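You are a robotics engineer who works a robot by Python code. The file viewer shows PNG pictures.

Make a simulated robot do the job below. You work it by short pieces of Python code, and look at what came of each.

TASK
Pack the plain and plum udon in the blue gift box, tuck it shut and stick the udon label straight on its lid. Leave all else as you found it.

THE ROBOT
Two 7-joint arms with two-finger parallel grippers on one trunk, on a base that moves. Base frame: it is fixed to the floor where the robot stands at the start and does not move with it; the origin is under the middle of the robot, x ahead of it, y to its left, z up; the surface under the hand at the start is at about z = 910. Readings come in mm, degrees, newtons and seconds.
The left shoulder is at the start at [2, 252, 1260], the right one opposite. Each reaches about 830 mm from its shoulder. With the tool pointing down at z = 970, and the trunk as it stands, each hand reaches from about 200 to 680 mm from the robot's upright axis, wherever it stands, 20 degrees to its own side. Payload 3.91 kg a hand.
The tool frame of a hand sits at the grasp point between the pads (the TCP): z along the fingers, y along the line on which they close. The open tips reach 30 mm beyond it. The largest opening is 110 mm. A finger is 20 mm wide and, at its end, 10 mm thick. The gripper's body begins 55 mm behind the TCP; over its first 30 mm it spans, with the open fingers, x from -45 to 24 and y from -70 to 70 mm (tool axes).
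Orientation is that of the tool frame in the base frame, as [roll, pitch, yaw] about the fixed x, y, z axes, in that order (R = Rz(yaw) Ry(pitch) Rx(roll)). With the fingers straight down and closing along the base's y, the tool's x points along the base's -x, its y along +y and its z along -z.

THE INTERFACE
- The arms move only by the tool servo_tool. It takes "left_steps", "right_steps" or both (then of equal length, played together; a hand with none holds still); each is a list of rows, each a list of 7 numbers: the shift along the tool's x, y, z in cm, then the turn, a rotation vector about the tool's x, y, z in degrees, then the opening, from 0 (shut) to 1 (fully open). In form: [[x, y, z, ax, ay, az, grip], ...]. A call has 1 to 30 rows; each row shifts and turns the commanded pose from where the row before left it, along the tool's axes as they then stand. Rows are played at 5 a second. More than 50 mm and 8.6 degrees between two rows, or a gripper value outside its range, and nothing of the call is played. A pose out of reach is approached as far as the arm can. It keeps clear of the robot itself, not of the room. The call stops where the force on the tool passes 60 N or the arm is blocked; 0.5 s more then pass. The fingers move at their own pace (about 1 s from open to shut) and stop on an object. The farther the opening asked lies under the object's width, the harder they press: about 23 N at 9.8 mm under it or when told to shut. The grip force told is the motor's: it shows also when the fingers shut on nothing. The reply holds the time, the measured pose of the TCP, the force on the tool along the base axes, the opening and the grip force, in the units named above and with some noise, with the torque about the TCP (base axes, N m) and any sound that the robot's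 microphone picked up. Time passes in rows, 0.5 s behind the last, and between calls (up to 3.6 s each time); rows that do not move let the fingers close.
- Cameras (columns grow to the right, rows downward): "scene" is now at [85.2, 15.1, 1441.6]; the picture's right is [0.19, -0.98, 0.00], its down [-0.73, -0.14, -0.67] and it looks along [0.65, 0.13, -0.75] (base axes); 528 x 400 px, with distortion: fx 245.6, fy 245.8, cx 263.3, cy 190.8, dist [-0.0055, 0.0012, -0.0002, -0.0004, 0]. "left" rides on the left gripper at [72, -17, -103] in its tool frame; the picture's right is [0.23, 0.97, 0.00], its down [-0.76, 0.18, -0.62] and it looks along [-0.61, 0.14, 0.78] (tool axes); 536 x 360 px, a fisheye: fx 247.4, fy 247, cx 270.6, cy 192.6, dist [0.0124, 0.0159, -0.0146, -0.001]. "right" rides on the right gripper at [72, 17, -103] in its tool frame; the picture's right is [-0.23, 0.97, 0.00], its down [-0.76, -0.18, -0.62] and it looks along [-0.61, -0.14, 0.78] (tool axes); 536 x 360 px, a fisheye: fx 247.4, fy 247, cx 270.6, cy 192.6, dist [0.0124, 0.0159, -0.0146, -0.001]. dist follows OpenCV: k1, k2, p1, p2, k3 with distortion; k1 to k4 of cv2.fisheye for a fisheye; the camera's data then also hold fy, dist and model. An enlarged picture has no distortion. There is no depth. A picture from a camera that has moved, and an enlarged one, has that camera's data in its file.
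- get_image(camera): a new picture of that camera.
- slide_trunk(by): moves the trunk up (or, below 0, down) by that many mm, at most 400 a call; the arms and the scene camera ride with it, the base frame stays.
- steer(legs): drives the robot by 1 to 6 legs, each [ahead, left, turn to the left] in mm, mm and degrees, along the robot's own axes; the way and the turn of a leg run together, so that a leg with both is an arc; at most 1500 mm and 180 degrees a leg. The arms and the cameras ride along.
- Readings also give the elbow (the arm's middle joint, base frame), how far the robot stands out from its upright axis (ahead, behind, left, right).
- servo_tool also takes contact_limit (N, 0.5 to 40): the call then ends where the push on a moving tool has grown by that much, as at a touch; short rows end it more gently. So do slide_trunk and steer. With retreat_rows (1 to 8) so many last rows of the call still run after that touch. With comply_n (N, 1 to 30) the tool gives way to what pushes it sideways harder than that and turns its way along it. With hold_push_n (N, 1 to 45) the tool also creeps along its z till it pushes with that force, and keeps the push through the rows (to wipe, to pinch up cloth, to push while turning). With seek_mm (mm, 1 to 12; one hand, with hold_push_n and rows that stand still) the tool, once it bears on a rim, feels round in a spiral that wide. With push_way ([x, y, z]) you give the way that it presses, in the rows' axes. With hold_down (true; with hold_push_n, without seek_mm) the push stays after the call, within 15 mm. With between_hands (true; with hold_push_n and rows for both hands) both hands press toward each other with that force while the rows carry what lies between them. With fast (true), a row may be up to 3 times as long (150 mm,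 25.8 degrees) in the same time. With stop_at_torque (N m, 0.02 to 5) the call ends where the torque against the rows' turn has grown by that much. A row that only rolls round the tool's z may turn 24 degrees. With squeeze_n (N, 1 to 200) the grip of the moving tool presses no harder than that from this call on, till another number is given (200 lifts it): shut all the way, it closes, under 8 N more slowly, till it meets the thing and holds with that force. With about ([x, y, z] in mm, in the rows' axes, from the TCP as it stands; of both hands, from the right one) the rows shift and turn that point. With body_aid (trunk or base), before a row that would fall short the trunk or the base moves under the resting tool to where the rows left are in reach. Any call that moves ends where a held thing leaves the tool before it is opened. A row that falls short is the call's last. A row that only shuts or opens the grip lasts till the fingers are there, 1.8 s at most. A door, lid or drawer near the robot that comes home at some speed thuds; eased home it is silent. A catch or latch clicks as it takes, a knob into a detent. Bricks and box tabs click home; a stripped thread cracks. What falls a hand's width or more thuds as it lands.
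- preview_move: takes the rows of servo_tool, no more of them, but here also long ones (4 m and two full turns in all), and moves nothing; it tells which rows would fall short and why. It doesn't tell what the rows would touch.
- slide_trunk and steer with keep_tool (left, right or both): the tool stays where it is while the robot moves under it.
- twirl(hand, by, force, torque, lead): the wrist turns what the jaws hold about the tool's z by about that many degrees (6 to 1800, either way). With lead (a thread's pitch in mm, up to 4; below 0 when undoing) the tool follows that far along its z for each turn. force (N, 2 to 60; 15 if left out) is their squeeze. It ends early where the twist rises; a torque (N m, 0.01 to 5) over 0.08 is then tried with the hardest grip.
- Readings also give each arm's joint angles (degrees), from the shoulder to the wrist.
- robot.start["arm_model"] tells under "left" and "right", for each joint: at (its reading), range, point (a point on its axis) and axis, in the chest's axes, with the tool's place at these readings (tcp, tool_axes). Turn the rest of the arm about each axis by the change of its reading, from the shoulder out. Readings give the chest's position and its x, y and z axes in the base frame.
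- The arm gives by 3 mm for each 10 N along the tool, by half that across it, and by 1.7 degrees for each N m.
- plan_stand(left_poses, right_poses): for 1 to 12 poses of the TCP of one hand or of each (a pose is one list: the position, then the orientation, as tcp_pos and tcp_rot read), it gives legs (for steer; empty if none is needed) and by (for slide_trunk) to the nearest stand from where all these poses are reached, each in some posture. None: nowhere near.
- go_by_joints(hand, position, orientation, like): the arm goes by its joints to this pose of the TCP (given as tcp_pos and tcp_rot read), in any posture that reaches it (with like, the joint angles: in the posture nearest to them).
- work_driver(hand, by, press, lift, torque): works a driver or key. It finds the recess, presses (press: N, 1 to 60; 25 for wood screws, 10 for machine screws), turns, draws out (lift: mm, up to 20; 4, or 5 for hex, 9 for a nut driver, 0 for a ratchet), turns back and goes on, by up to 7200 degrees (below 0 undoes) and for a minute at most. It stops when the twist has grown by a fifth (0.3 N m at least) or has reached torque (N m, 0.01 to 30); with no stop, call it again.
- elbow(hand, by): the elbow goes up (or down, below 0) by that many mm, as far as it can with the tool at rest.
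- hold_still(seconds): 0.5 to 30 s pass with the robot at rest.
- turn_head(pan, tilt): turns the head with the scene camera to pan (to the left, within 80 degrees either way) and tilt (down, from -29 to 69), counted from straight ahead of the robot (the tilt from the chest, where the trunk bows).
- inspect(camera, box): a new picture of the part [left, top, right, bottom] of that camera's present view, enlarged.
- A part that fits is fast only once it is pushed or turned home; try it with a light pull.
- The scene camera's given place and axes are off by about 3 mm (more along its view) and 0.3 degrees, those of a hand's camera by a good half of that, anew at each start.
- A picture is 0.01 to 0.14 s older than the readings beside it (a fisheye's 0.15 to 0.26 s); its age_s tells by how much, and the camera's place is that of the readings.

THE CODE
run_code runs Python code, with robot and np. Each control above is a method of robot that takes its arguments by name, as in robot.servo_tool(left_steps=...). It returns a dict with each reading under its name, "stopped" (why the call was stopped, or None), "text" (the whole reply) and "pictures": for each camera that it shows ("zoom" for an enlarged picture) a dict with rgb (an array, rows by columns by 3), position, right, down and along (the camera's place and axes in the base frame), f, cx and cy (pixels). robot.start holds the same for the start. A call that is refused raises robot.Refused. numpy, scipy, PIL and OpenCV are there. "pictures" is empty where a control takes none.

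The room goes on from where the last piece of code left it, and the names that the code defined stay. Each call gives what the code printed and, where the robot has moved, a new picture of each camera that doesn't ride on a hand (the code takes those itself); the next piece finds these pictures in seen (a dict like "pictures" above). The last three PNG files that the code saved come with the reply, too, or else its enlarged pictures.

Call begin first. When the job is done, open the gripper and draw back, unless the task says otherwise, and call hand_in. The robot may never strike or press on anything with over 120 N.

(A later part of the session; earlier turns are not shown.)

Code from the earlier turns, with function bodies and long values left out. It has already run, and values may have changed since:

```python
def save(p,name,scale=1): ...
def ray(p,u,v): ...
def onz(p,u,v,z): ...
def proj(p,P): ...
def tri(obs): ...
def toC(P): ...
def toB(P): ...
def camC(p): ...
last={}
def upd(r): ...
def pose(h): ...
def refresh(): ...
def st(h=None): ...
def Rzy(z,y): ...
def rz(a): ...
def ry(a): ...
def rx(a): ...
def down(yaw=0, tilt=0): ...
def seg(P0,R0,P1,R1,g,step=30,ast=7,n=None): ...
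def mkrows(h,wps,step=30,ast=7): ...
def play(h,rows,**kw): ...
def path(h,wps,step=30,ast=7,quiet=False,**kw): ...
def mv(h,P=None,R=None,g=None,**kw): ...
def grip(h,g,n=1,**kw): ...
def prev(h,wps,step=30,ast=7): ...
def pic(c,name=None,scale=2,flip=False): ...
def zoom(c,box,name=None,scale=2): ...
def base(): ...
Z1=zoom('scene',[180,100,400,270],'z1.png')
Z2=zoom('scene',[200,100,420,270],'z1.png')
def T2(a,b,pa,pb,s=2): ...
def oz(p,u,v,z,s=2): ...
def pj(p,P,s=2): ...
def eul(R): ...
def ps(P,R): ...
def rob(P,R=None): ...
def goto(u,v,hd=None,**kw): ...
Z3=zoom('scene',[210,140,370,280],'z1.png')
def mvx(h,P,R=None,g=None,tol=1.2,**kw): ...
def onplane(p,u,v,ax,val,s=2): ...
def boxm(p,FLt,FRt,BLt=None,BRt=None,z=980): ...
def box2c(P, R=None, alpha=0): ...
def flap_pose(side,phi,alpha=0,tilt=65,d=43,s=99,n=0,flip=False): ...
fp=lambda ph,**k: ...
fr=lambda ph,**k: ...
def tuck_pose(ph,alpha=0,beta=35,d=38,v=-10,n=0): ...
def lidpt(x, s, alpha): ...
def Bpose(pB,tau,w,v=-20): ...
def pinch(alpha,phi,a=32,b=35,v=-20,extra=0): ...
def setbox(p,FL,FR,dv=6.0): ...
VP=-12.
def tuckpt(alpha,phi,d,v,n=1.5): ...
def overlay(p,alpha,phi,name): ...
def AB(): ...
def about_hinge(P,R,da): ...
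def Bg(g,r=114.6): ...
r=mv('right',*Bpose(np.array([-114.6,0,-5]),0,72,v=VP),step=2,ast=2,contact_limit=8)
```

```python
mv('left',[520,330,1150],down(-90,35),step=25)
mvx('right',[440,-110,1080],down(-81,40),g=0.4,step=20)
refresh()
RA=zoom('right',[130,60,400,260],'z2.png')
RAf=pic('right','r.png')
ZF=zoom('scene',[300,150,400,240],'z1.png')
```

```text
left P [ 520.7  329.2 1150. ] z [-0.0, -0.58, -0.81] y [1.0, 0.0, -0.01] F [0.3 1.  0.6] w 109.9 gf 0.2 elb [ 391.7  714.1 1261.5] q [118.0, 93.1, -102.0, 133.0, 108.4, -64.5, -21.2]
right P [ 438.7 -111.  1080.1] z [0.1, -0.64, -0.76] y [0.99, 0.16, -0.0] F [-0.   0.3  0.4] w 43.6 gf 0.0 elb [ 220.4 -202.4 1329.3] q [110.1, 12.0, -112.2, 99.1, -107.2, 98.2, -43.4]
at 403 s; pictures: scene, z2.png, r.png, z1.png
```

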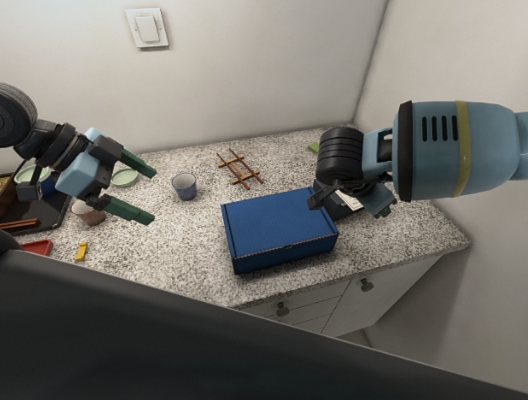

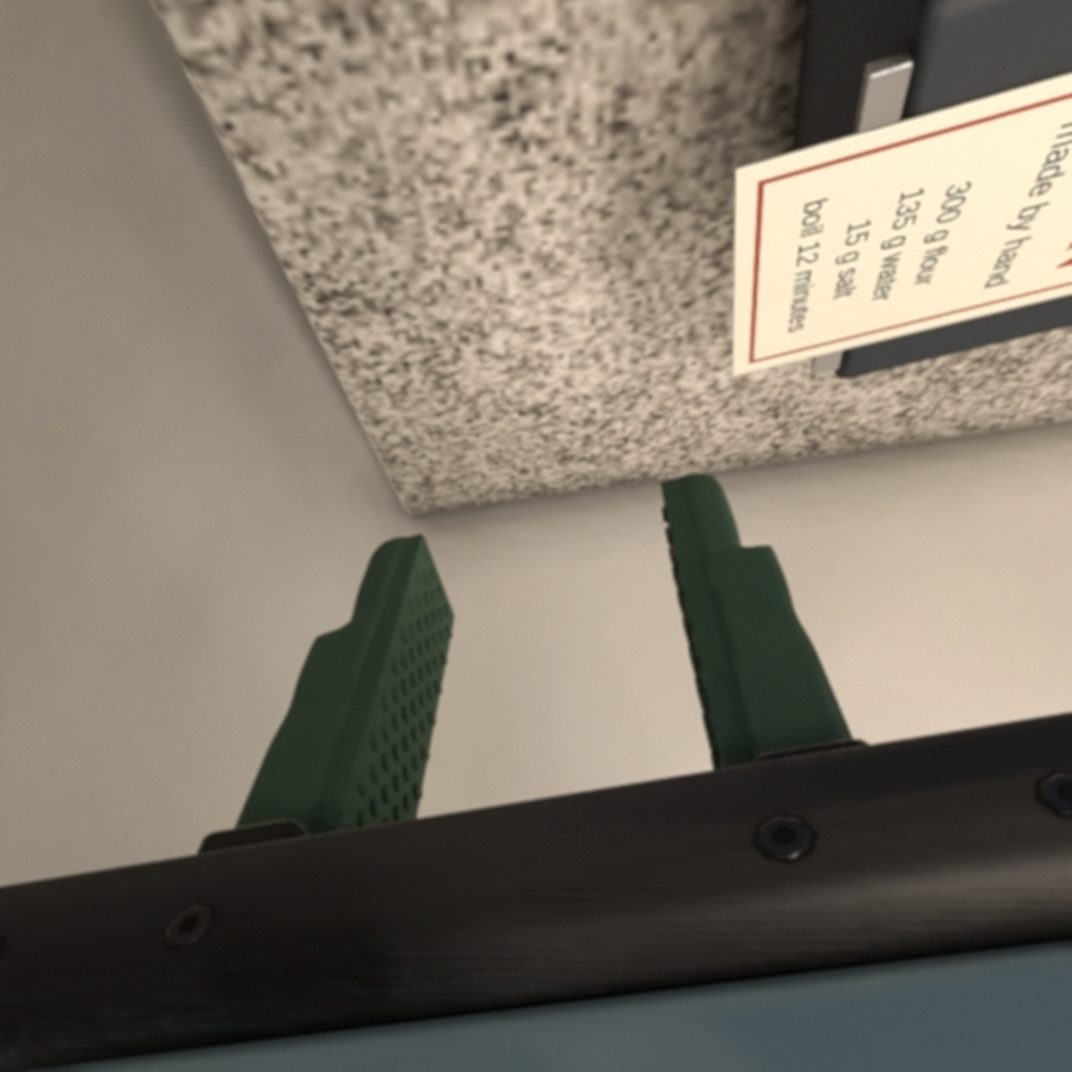

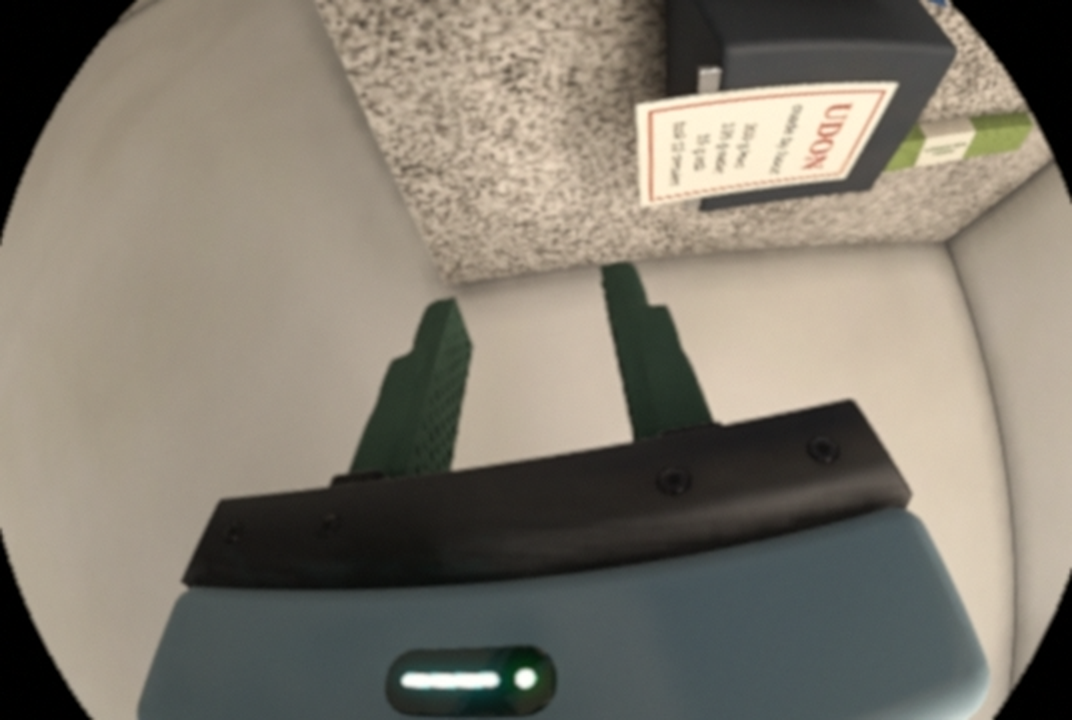

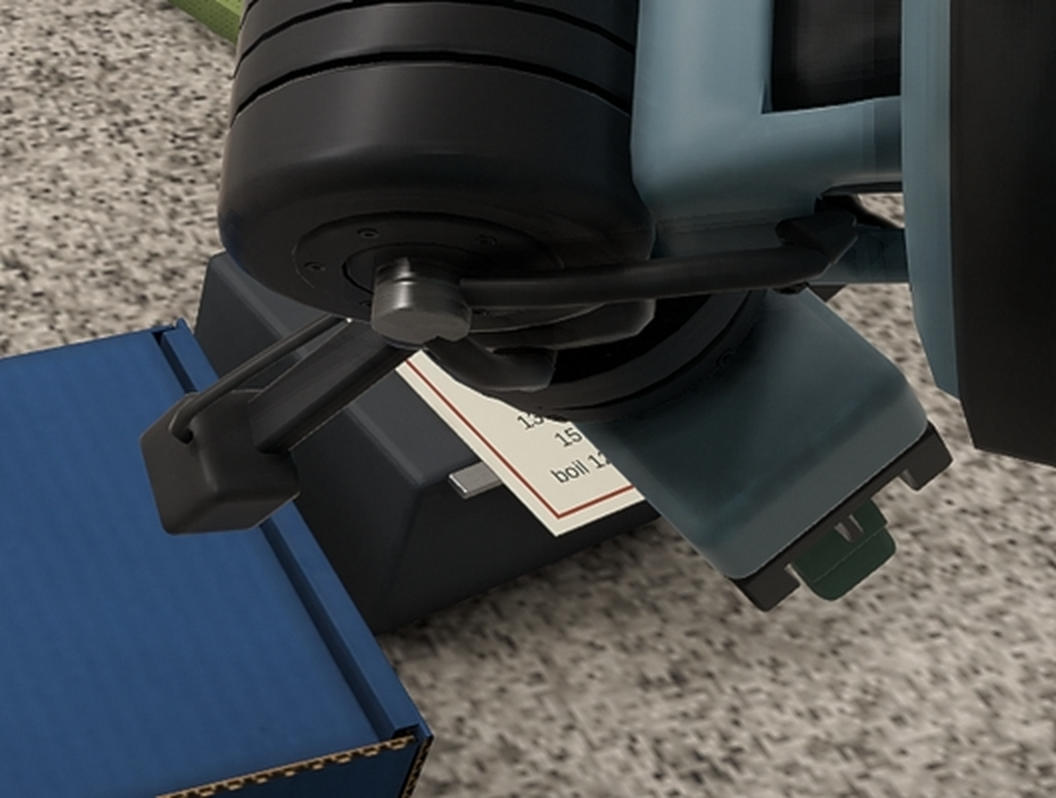

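```python
RB=zoom('right',[300,10,480,130],'z2.png')
def RL(tau,yaw=9): return rz(yaw)@ry(-tau)@down(-90)
mvx('right',[470,-60,1130],RL(20),step=20)
refresh()
RCf=pic('right','r.png')
mv('right',[400,20,1180],RL(0,0),step=20)
ZF=zoom('scene',[305,160,385,225],'z1.png')
```

```text
right P [ 471.1  -58.1 1131.1] z [0.34, 0.05, -0.94] y [0.93, 0.15, 0.35] F [0.4 0.3 0.1] w 43.6 gf 0.2 elb [ 165.4 -260.4 1309.6] q [104.7, 26.6, -92.9, 101.2, -94.4, 73.0, -53.3]
right P [ 400.3   20.2 1180.5] z [-0.0, 0.0, -1.0] y [1.0, -0.0, -0.0] F [1.  0.2 0.2] w 43.6 gf 0.1 elb [ 204.2 -216.2 1351.5] q [111.8, 16.2, -89.3, 101.1, -74.2, 92.1, -35.0]
at 409 s; pictures: scene, z2.png, r.png, z1.png
```

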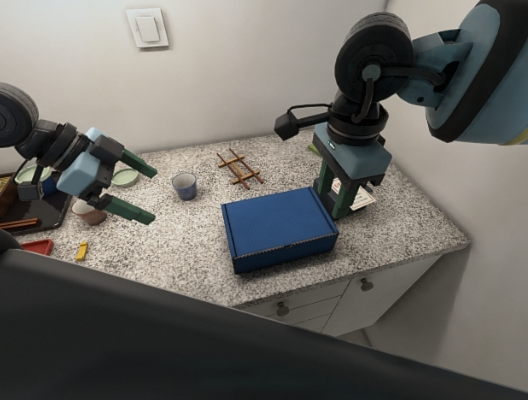

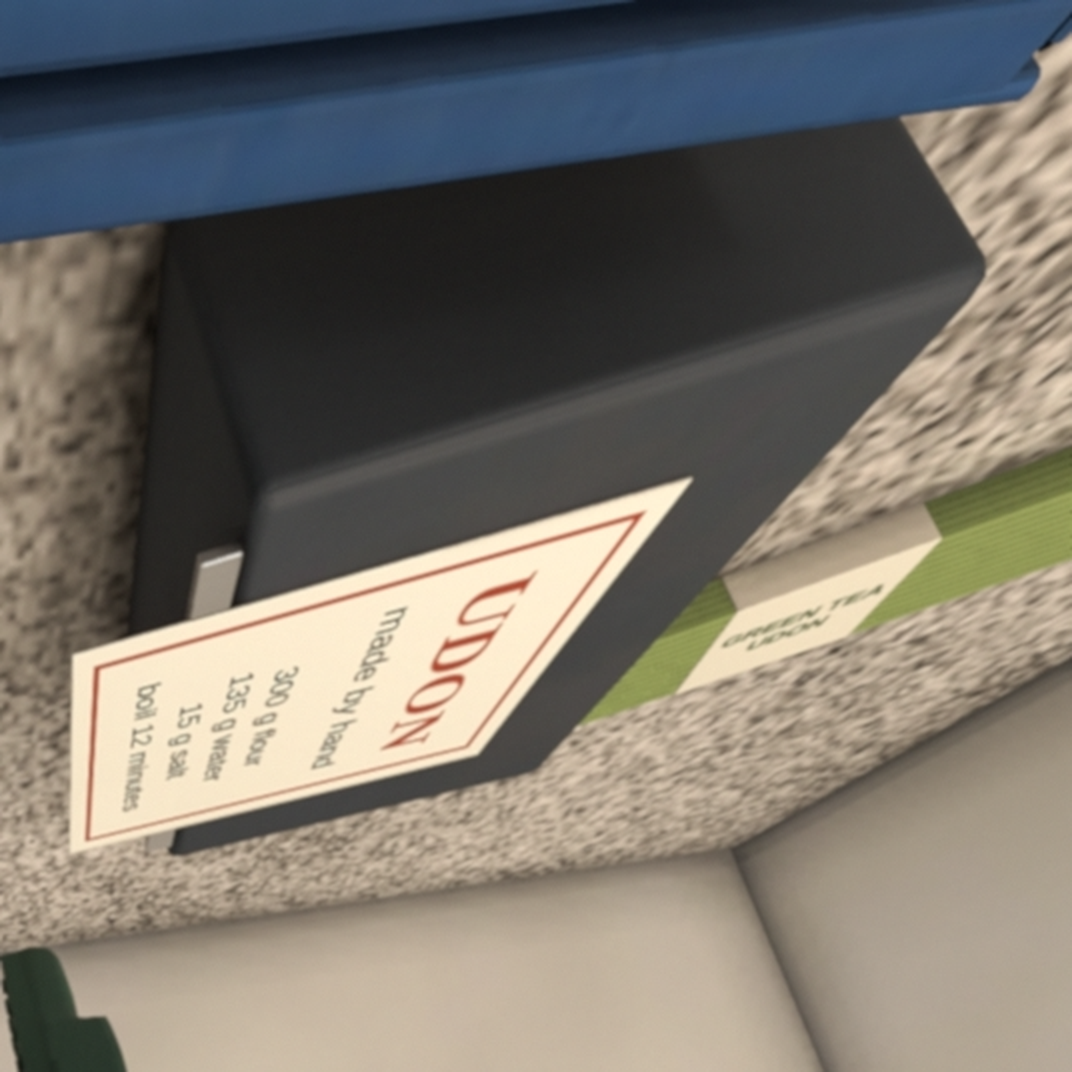

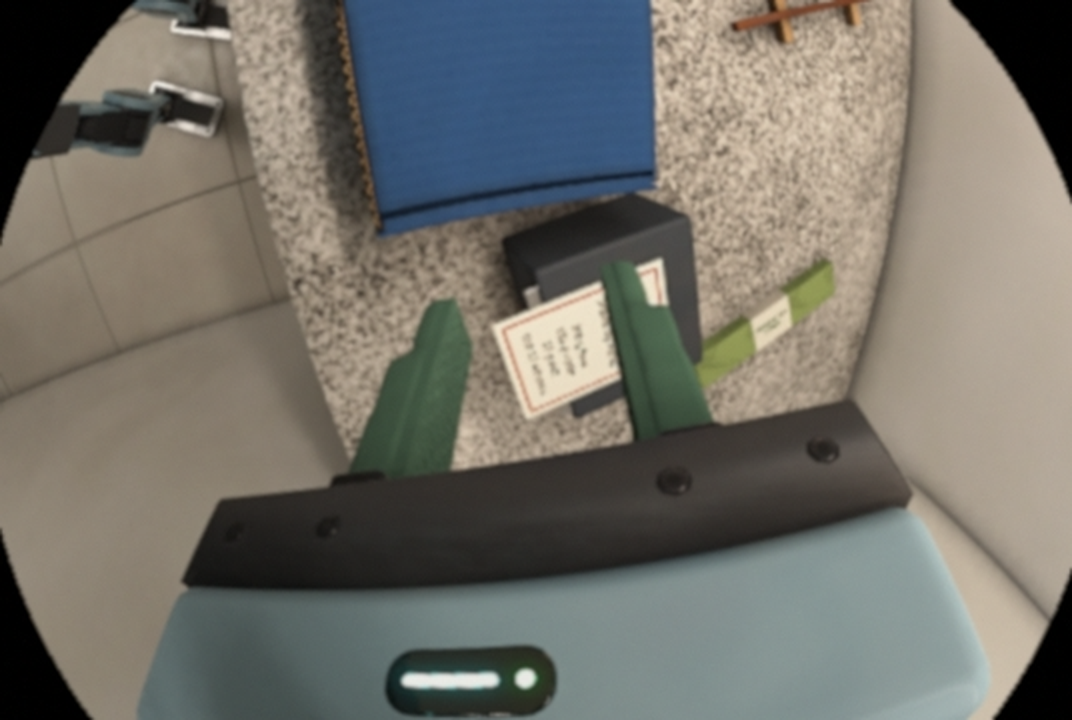

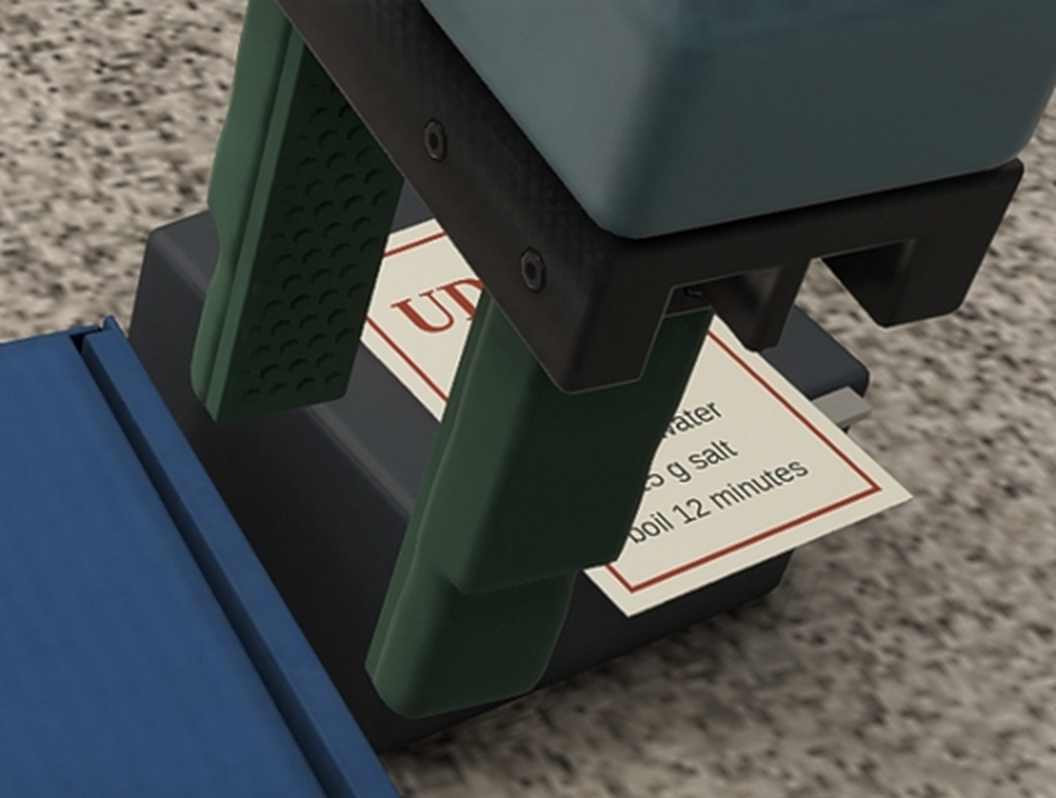

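```python
def TN(*obs): return tri([(p,(u+.5)/2-.5,(v+.5)/2-.5) for p,u,v in obs])
nl=TN((RB,72,655),(RCf,491,327),(ZF,629,616)); nr=TN((RB,70,853),(RCf,528,419),(ZF,913,497))
fl=TN((RB,693,477),(RCf,662,259),(Z2,866,428)); 
print('nearL',nl,'nearR',nr,'farL',fl)
print('hand only',TN((RB,72,655),(RCf,491,327)),TN((RB,70,853),(RCf,528,419)),TN((RB,693,477),(RCf,662,259)))
print('farL Z1',TN((RB,693,477),(Z1,743,422)),'nearR Z1',TN((RB,70,853),(Z1,958,546)),'farR',TN((RB,476,756),(Z3,957,251)),'nearL',TN((RB,72,655),(Z3,951,439)),'farL',TN((RB,693,477),(Z3,825,276)))
print('bar L front',TN((RB,198,553),(RCf,524,290),(Z3,891,398)),'bar R',TN((RB,146,851),(ZF,873,410)))
```

```text
nearL (array([ 486.5, -121.1,  989.1]), [1.4, 0.2, 1.4]) nearR (array([ 501.5, -195.7,  987.4]), [1.6, 0.9, 1.2]) farL (array([ 600.1, -102.9,  984.7]), [0.8, 0.1, 0.7])
hand only (array([ 487. , -123.4,  985.2]), [0.1, 0.1]) (array([ 501.4, -196.5,  986.1]), [1.1, 1.1]) (array([ 600.2, -103.3,  984.3]), [0.5, 0.5])
farL Z1 (array([ 602.8, -104.3,  984.4]), [1.9, 1.9]) nearR Z1 (array([ 500.6, -195.7,  987.7]), [1.1, 1.1]) farR (array([ 612.6, -176.8,  987.1]), [1.4, 1.4]) nearL (array([ 485.6, -119.1,  990.8]), [1.2, 1.2]) farL (array([ 607.4, -107.4,  980.2]), [1.6, 1.6])
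bar L front (array([505.3, -98.8, 995.4]), [4.2, 1.5, 3.1]) bar R (array([ 527. , -203.9,  985.8]), [1.2, 1.2])
at 409 s; pictures: none, as the robot has not moved
```

```python
LE=np.array([494.,-159.3,986.]); LY=10.0; ld=np.array([np.cos(np.radians(LY)),np.sin(np.radians(LY)),0])
def Lg(ins,dz=0,tau=84):
    R=RL(tau,LY); return LE+ins*ld+[0,0,dz]-30*R[:,2],R
wp=[([440,-90,1110],RL(45,10)),Lg(-30,40,75),Lg(-25),Lg(17)]
prev('right',wp)
prev('right',wp+[Lg(0,50),([450,65,1020],RL(75,0))])
```

```text
every row is in reach
right hand would fall short: row 23, 24, 25, 26 (row 23: the arm would meet the robot's body; short by 5.0 mm and 0.0 degrees; another posture of the arm reaches the last pose; with body_aid the robot looks for a place from which the rows are in reach)
at 409 s; pictures: scene
```

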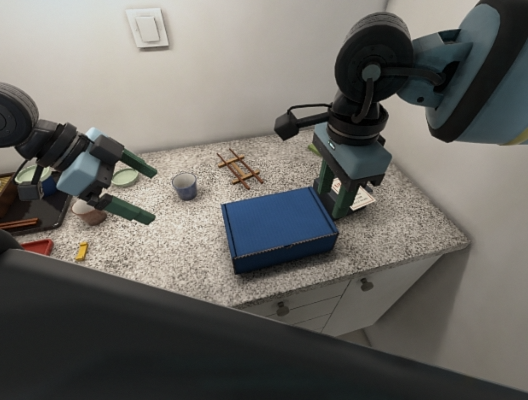

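```python
mv('right',[440,-70,1120],RL(40,10),g=0.25,step=20)
assert toC(last['right_elbow'])[1]>-305
mv('right',*Lg(-30,50,70),step=20)
assert toC(last['right_elbow'])[1]>-310
mvx('right',*Lg(-20),step=12)
refresh()
R8=pic('right','r.png')
RB=zoom('right',[190,40,350,200],'z2.png')
ZF=zoom('scene',[300,150,420,260],'z1.png')
```

```text
right P [ 439.9  -70.1 1119.1] z [0.64, 0.11, -0.76] y [0.75, 0.13, 0.65] F [ 0.5 -0.6  0.6] w 27.5 gf 0.0 elb [  99.  -305.4 1277.7] q [99.5, 40.7, -93.2, 120.6, -117.5, 58.3, -41.4]
Traceback (most recent call last):
  File "code84", line 3, in <module>
    assert toC(last['right_elbow'])[1]>-305
           ^^^^^^^^^^^^^^^^^^^^^^^^^^^^^^^^
AssertionError
at 412 s; pictures: scene
```

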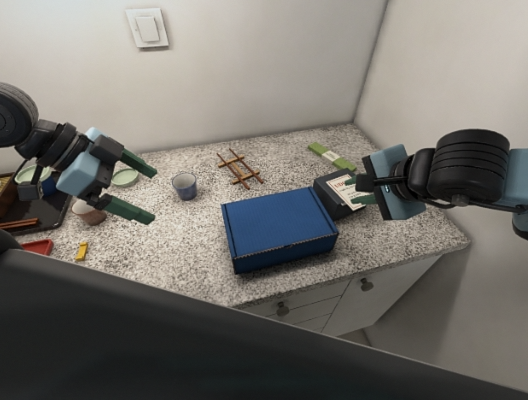

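```python
goto(35,250,-30,keep_tool='right')
mv('right',*Lg(-30,50,70),step=20)
assert toC(last['right_elbow'])[1]>-315
mvx('right',*Lg(-20),step=12)
refresh()
R8=pic('right','r.png')
RB=zoom('right',[190,40,350,200],'z2.png')
ZF=zoom('scene',[280,140,400,250],'z1.png')
```

```text
left P [ 470.2  363.8 1150.5] z [-0.0, -0.58, -0.81] y [1.0, 0.01, -0.01] F [ 0.6 -0.7  0.6] w 109.9 gf 0.0 elb [ 340.9  751.8 1260.3] q [117.8, 93.0, -102.2, 132.9, 108.3, -64.4, -21.3]
right P [ 439.9  -70.8 1120.2] z [0.64, 0.11, -0.76] y [0.75, 0.13, 0.65] F [ 0.3 -0.5 -0.1] w 27.5 gf 0.1 elb [  58.8 -262.1 1276.1] q [99.4, 37.8, -93.6, 107.6, -111.4, 53.8, -52.3]
base [ 37.4 252.3] hd -30.3 out [545.0, 280.0, 654.0, 496.0] trunk [-517.0, -2.0] chest [  18.4  260.5 1264.6]
right P [ 434.6 -169.6 1054.2] z [0.93, 0.16, -0.33] y [0.33, 0.06, 0.94] F [-0.1  0.2  0.9] w 27.5 gf 0.0 elb [ -35.4 -281.6 1169.5] q [70.3, 52.1, -80.9, 103.4, -148.9, 16.2, -46.8]
right P [ 444.8 -168.4  988.5] z [0.98, 0.17, -0.11] y [0.11, 0.02, 0.99] F [ 0.7 -1.   1. ] w 27.5 gf 0.0 elb [ -43.1 -229.8 1060.3] q [42.9, 41.8, -56.9, 91.2, -162.2, 0.0, -54.8]
at 418 s; pictures: scene, r.png, z2.png, z1.png
```

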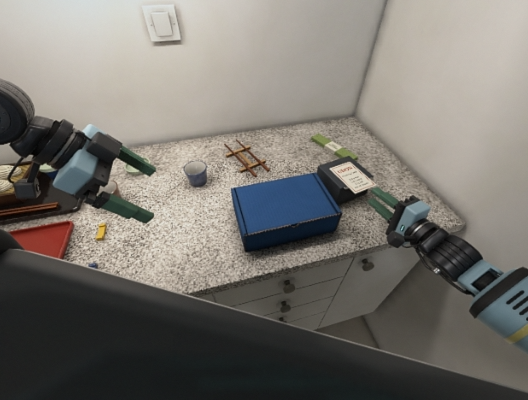

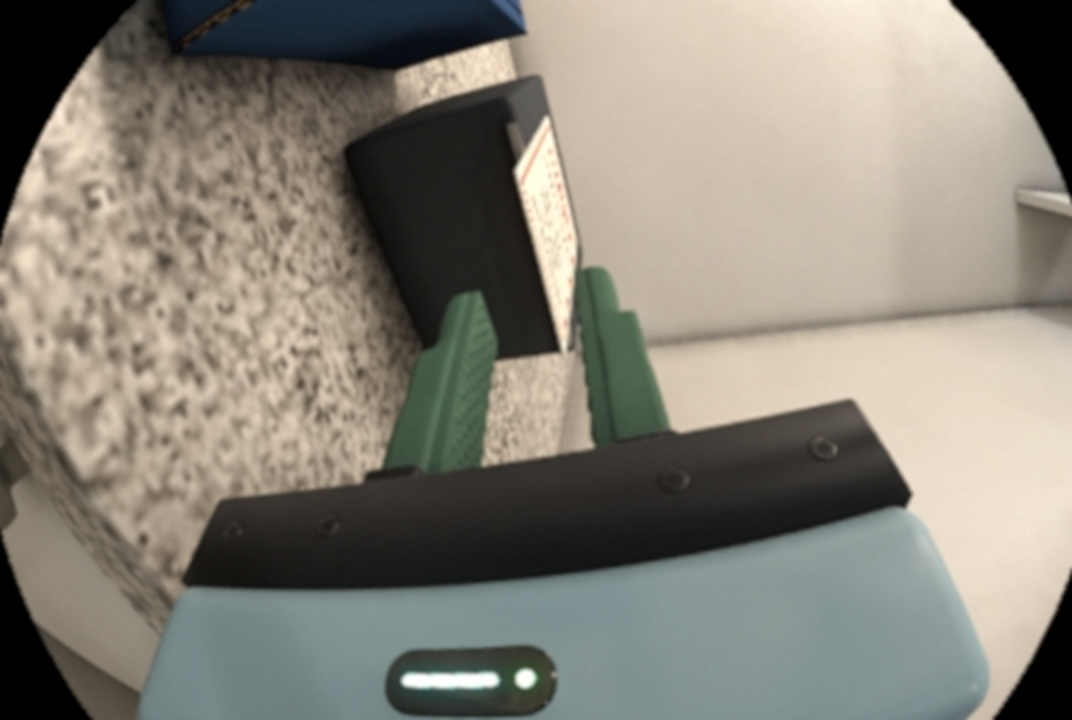

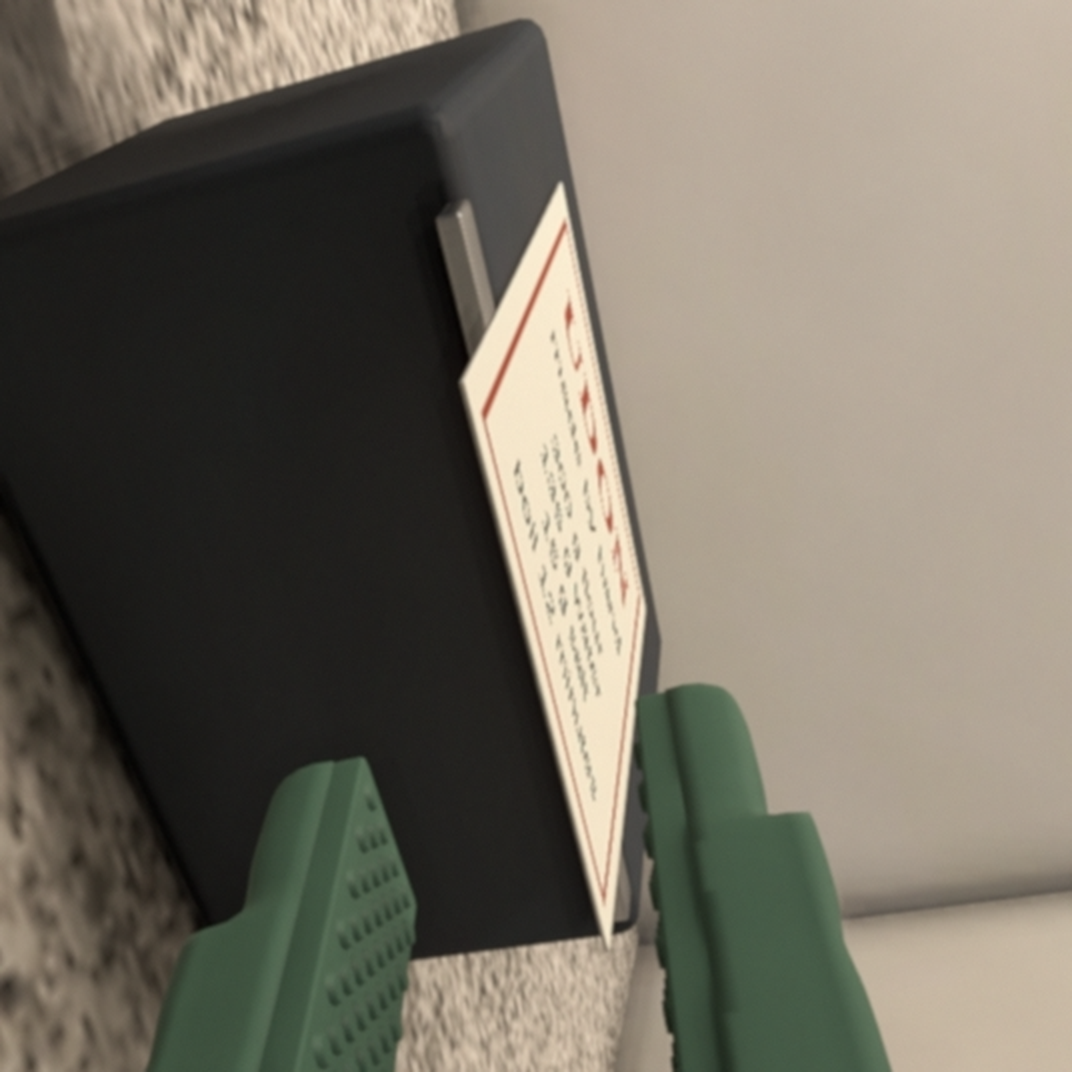

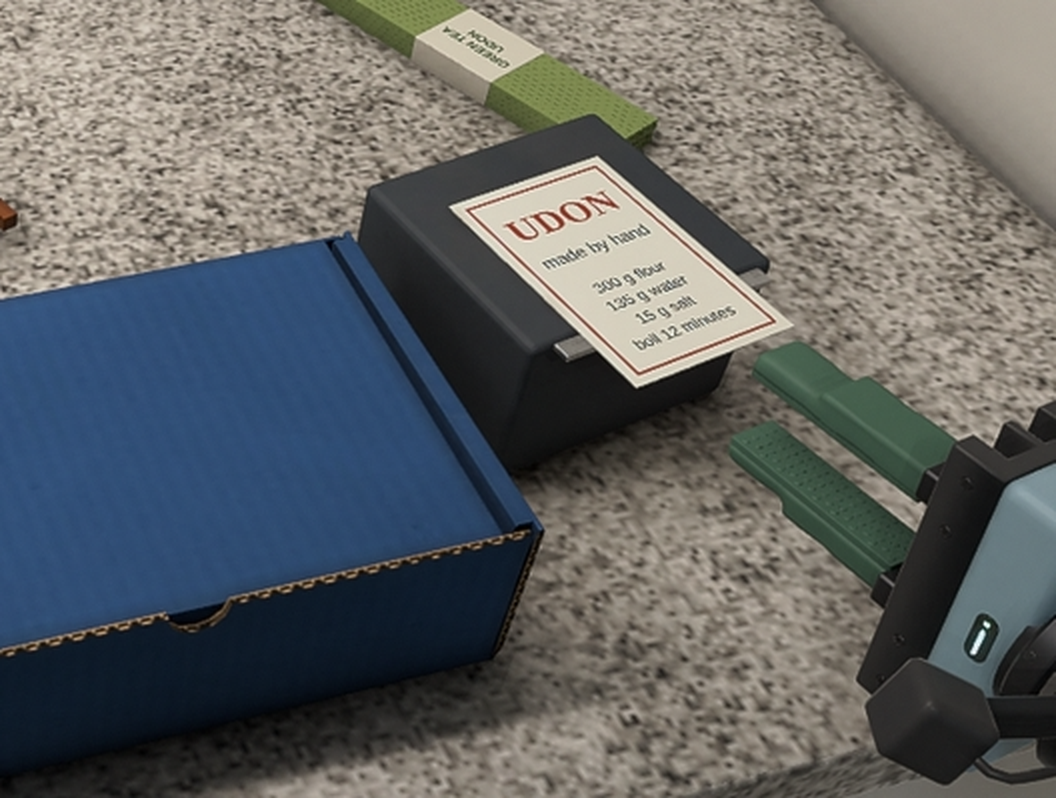

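```python
c=[TN((RB,460,381),(ZF,636,388)),TN((RB,609,949),(ZF,795,325)),TN((RB,561,181),(ZF,449,207)),TN((RB,647,605),(ZF,598,156))]
for x in c: print(x)
print('bar',TN((RB,449,214),(ZF,565,355)))
c=[x[0] for x in c]; d=c[2]+c[3]-c[0]-c[1]; print(np.degrees(np.arctan2(d[1],d[0])),np.linalg.norm(d)/2,(c[0]+c[1])/2)
prev('right',[Lg(0),Lg(17),Lg(10,15),Lg(-10,50)])
```

```text
(array([ 490.3, -123.4,  984.6]), [0.8, 0.8])
(array([ 504.5, -198. ,  984.9]), [0.9, 0.9])
(array([ 601.5, -103.4,  984.8]), [0.7, 0.7])
(array([ 614.8, -177.2,  985.5]), [0.9, 0.9])
bar (array([ 513.8, -107.8,  982.7]), [1.2, 1.2])
10.456924329193225 112.68692015039527 [ 497.4 -160.7  984.7]
every row is in reach
at 418 s; pictures: scene
```

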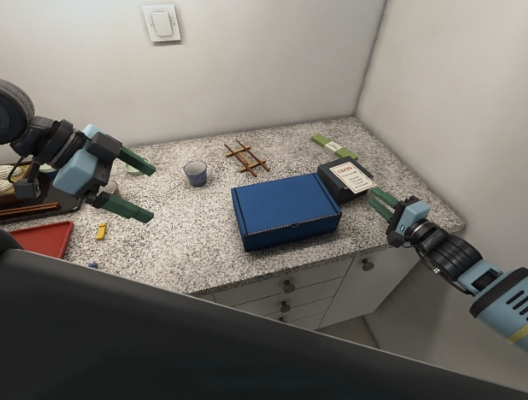

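```python
LE=np.array([496.5,-160.3,985.]); LY=10.4; ld=np.array([np.cos(np.radians(LY)),np.sin(np.radians(LY)),0])
mvx('right',*Lg(-5,0,86),step=8,g=0.2)
mvx('right',*Lg(16,0,86),step=5,contact_limit=4)
ZF=zoom('scene',[310,150,400,230],'z0.png')
grip('right',0.0,n=3,squeeze_n=20)
refresh(); st('right')
RB=zoom('right',[190,20,350,200],'z2.png')
ZF=zoom('scene',[310,150,400,230],'z1.png')
```

```text
right P [ 462.1 -167.3  988. ] z [0.98, 0.18, -0.07] y [0.07, 0.01, 1.0] F [-0.1  0.1  0.2] w 21.5 gf 0.1 elb [ -26.4 -219.  1053.9] q [44.3, 38.6, -57.5, 86.4, -162.4, -3.5, -55.5]
right P [ 483.5 -162.1  987. ] z [0.98, 0.18, -0.07] y [0.07, 0.01, 1.0] F [ 0.5  1.4 -0.5] w 21.5 gf 0.1 elb [  -6.3 -220.2 1061.2] q [48.4, 36.1, -61.7, 82.2, -142.9, -4.5, -73.4]
right P [ 483.5 -161.9  988.9] z [0.98, 0.19, -0.06] y [0.06, 0.01, 1.0] F [-0.6  0.5  3.2] w 0.1 gf 21.6 elb [  -5.9 -221.2 1064.5] q [49.3, 36.3, -62.9, 81.7, -142.7, -5.8, -72.7]
right P [ 483.5 -161.9  988.7] z [0.98, 0.19, -0.06] y [0.06, 0.01, 1.0] F [ 0.4 -0.1  2.6] w 0.1 gf 22.8 elb [  -2.6 -222.3 1062.8] q [49.3, 36.3, -62.9, 81.7, -142.7, -5.9, -72.7]
at 422 s; pictures: scene, z0.png, z2.png, z1.png
```

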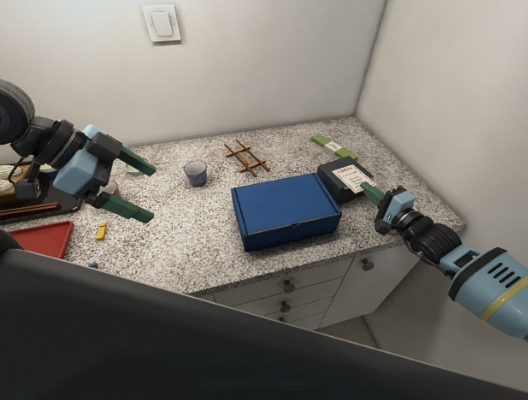

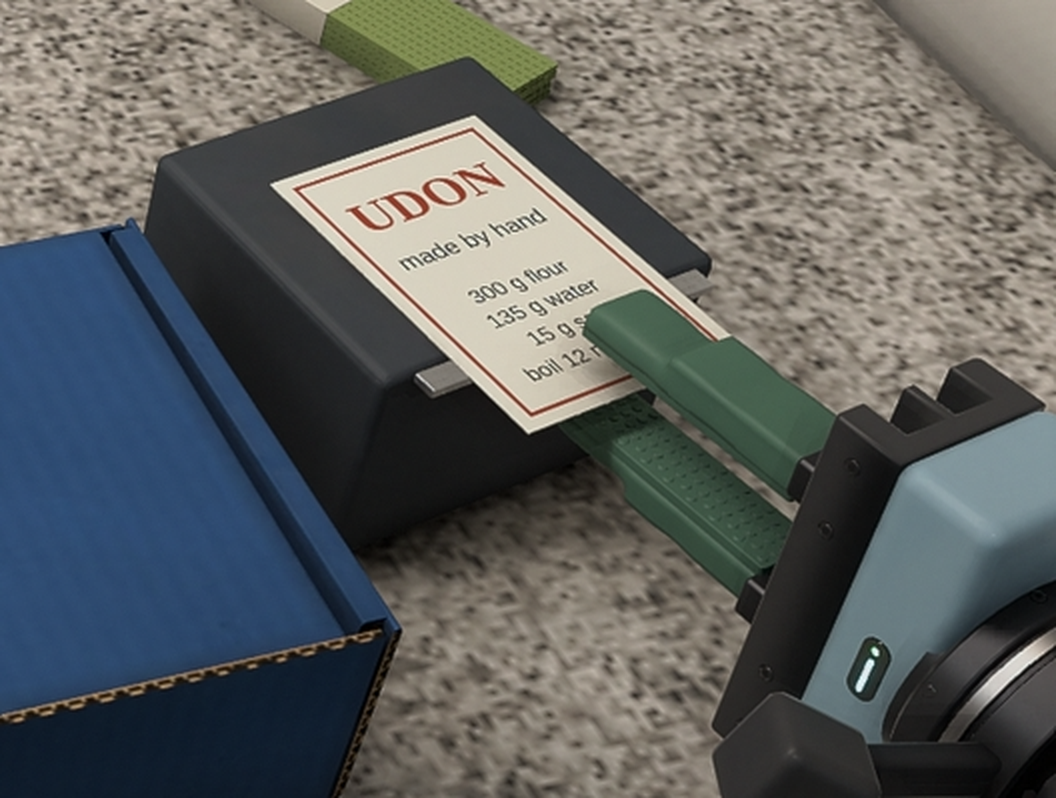

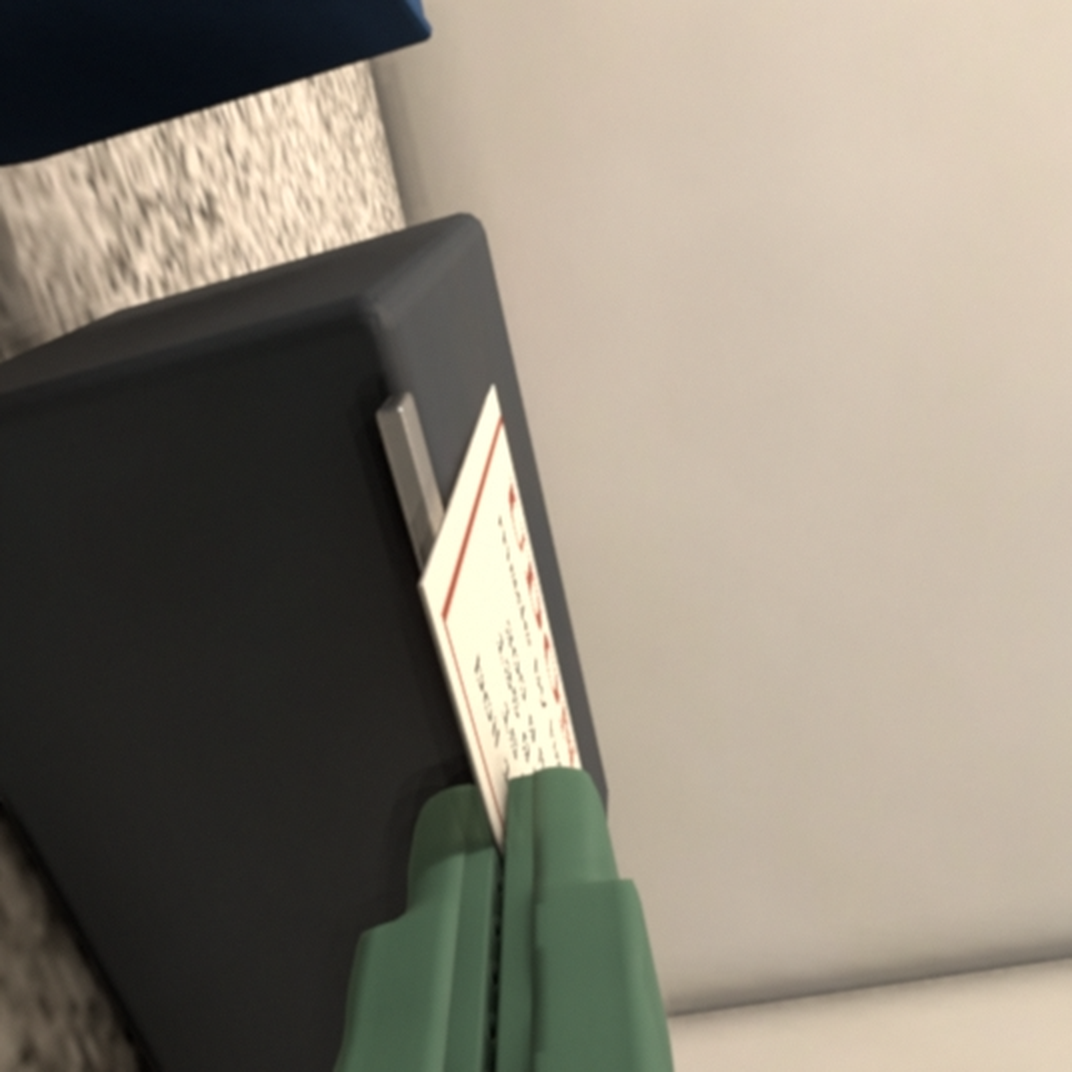

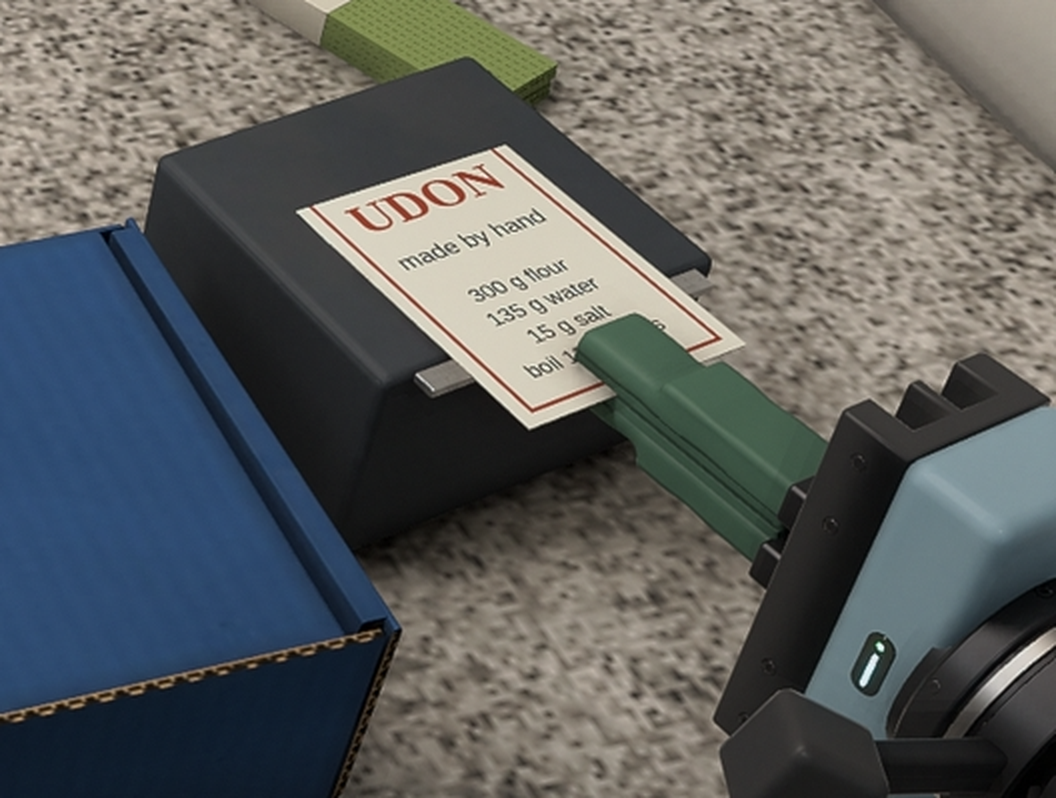

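```python
P,R=pose('right')
for k,(ins,dz) in enumerate(((12,3),(5,6),(-10,10))):
    r=mv('right',*Lg(ins,dz+1.5,87),step=3,contact_limit=8)
    if r['stopped']: break
RB=zoom('right',[190,20,350,200],'z2.png')
ZF=zoom('scene',[310,150,400,230],'z1.png')
```

```text
right P [ 483.1 -162.7  988.6] z [0.98, 0.18, -0.05] y [0.05, 0.01, 1.0] F [-0.2  1.2  2. ] w 0.1 gf 22.4 elb [  -4.3 -220.3 1058.1] q [48.2, 36.1, -61.4, 82.0, -143.0, -5.9, -73.5]
STOPPED: stopped in row 2 (right hand): the force on the tool changed by as much as was asked; the commanded pose now lies on the row's line, as far along as the tool got
at 423 s; pictures: scene, z2.png, z1.png
```

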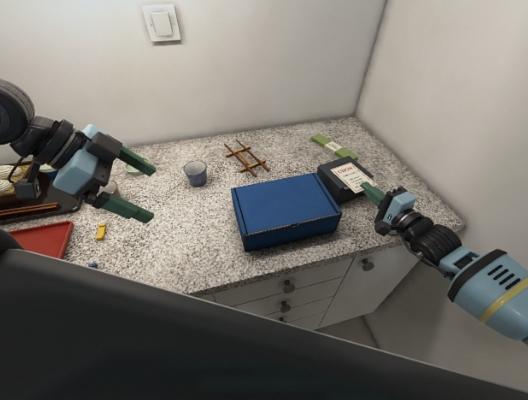

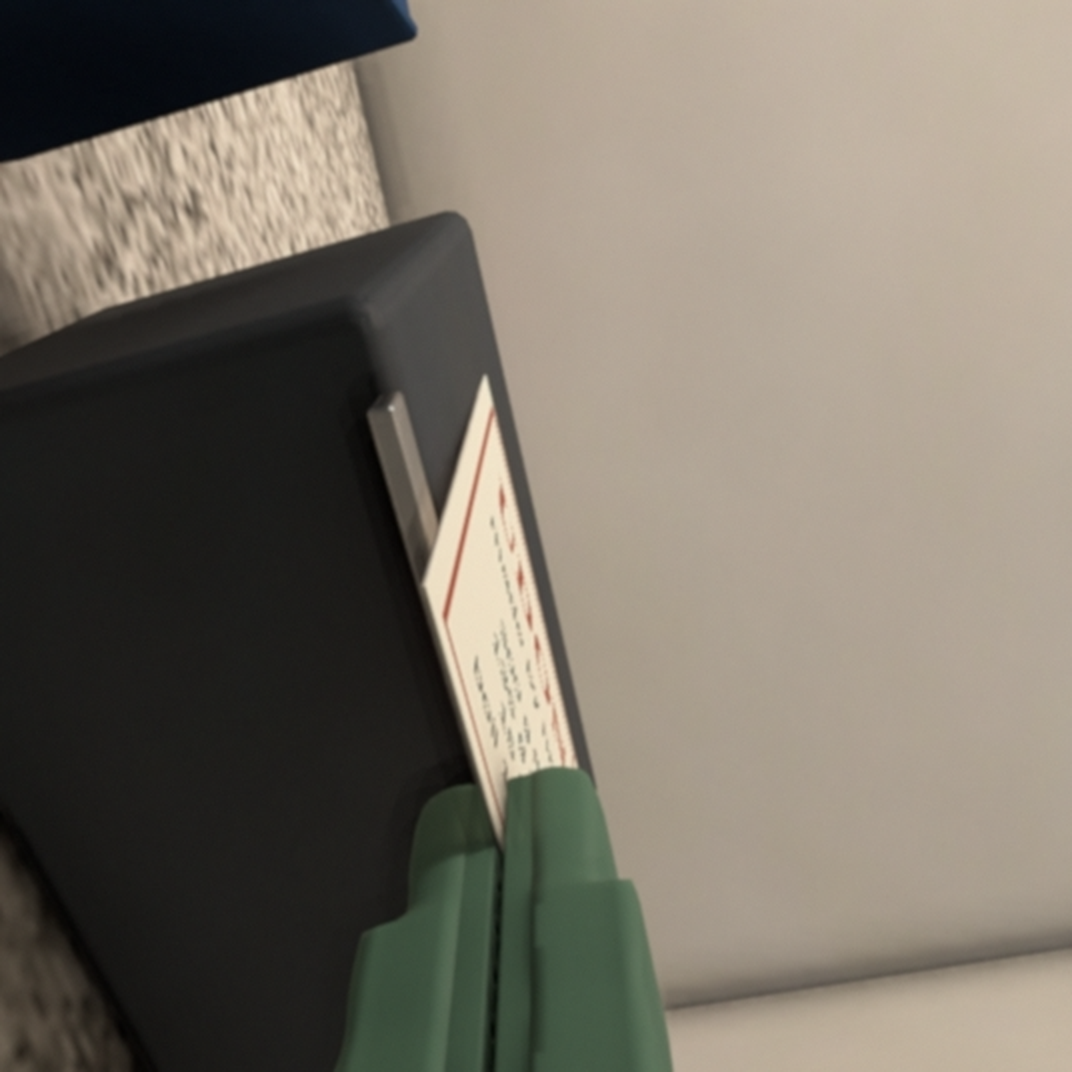

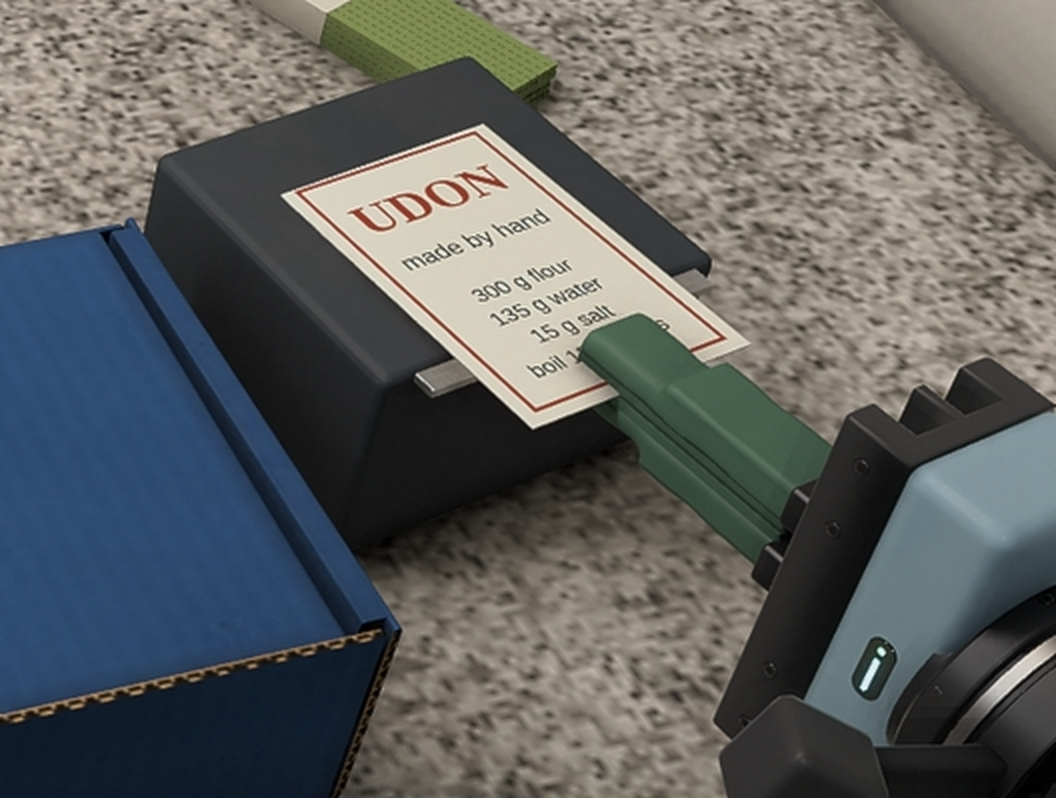

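```python
def F(h='right'): return toC(last[h+'_ft_force'])
for i in range(5):
    r=upd(robot.servo_tool(right_steps=[[0,0,-0.1,0,0,0,0],[0]*7,[0]*7]))
    P,R=pose('right'); print(i,P,F(),toC(last['right_ft_torque']).round(2).tolist(),last['right_width'],r['stopped'],[k for k in r if 'sound' in k or 'heard' in k])
    if np.linalg.norm(F())>12: break
RB=zoom('right',[190,20,350,200],'z2.png')
ZF=zoom('scene',[310,150,400,230],'z1.png')
```

```text
0 [ 483.4 -163.8  998. ] [ 0.8 -0.5 -0.3] [0.0, 0.0, 0.01] 0.1 None []
1 [ 483.6 -164.   998.1] [ 0.2 -0.4 -0.4] [0.02, -0.02, 0.0] 0.1 None []
2 [ 481.  -163.4  997.5] [ 0.   0.5 -0.2] [-0.02, 0.04, 0.0] 0.1 None []
3 [ 481.3 -164.2  997.6] [-0.3  0.7  0.3] [0.02, -0.01, 0.01] 0.1 None []
4 [ 478.7 -163.6  997.9] [ 0.1  0.1 -0.2] [-0.01, -0.03, 0.0] 0.1 None []
at 427 s; pictures: scene, z2.png, z1.png
```

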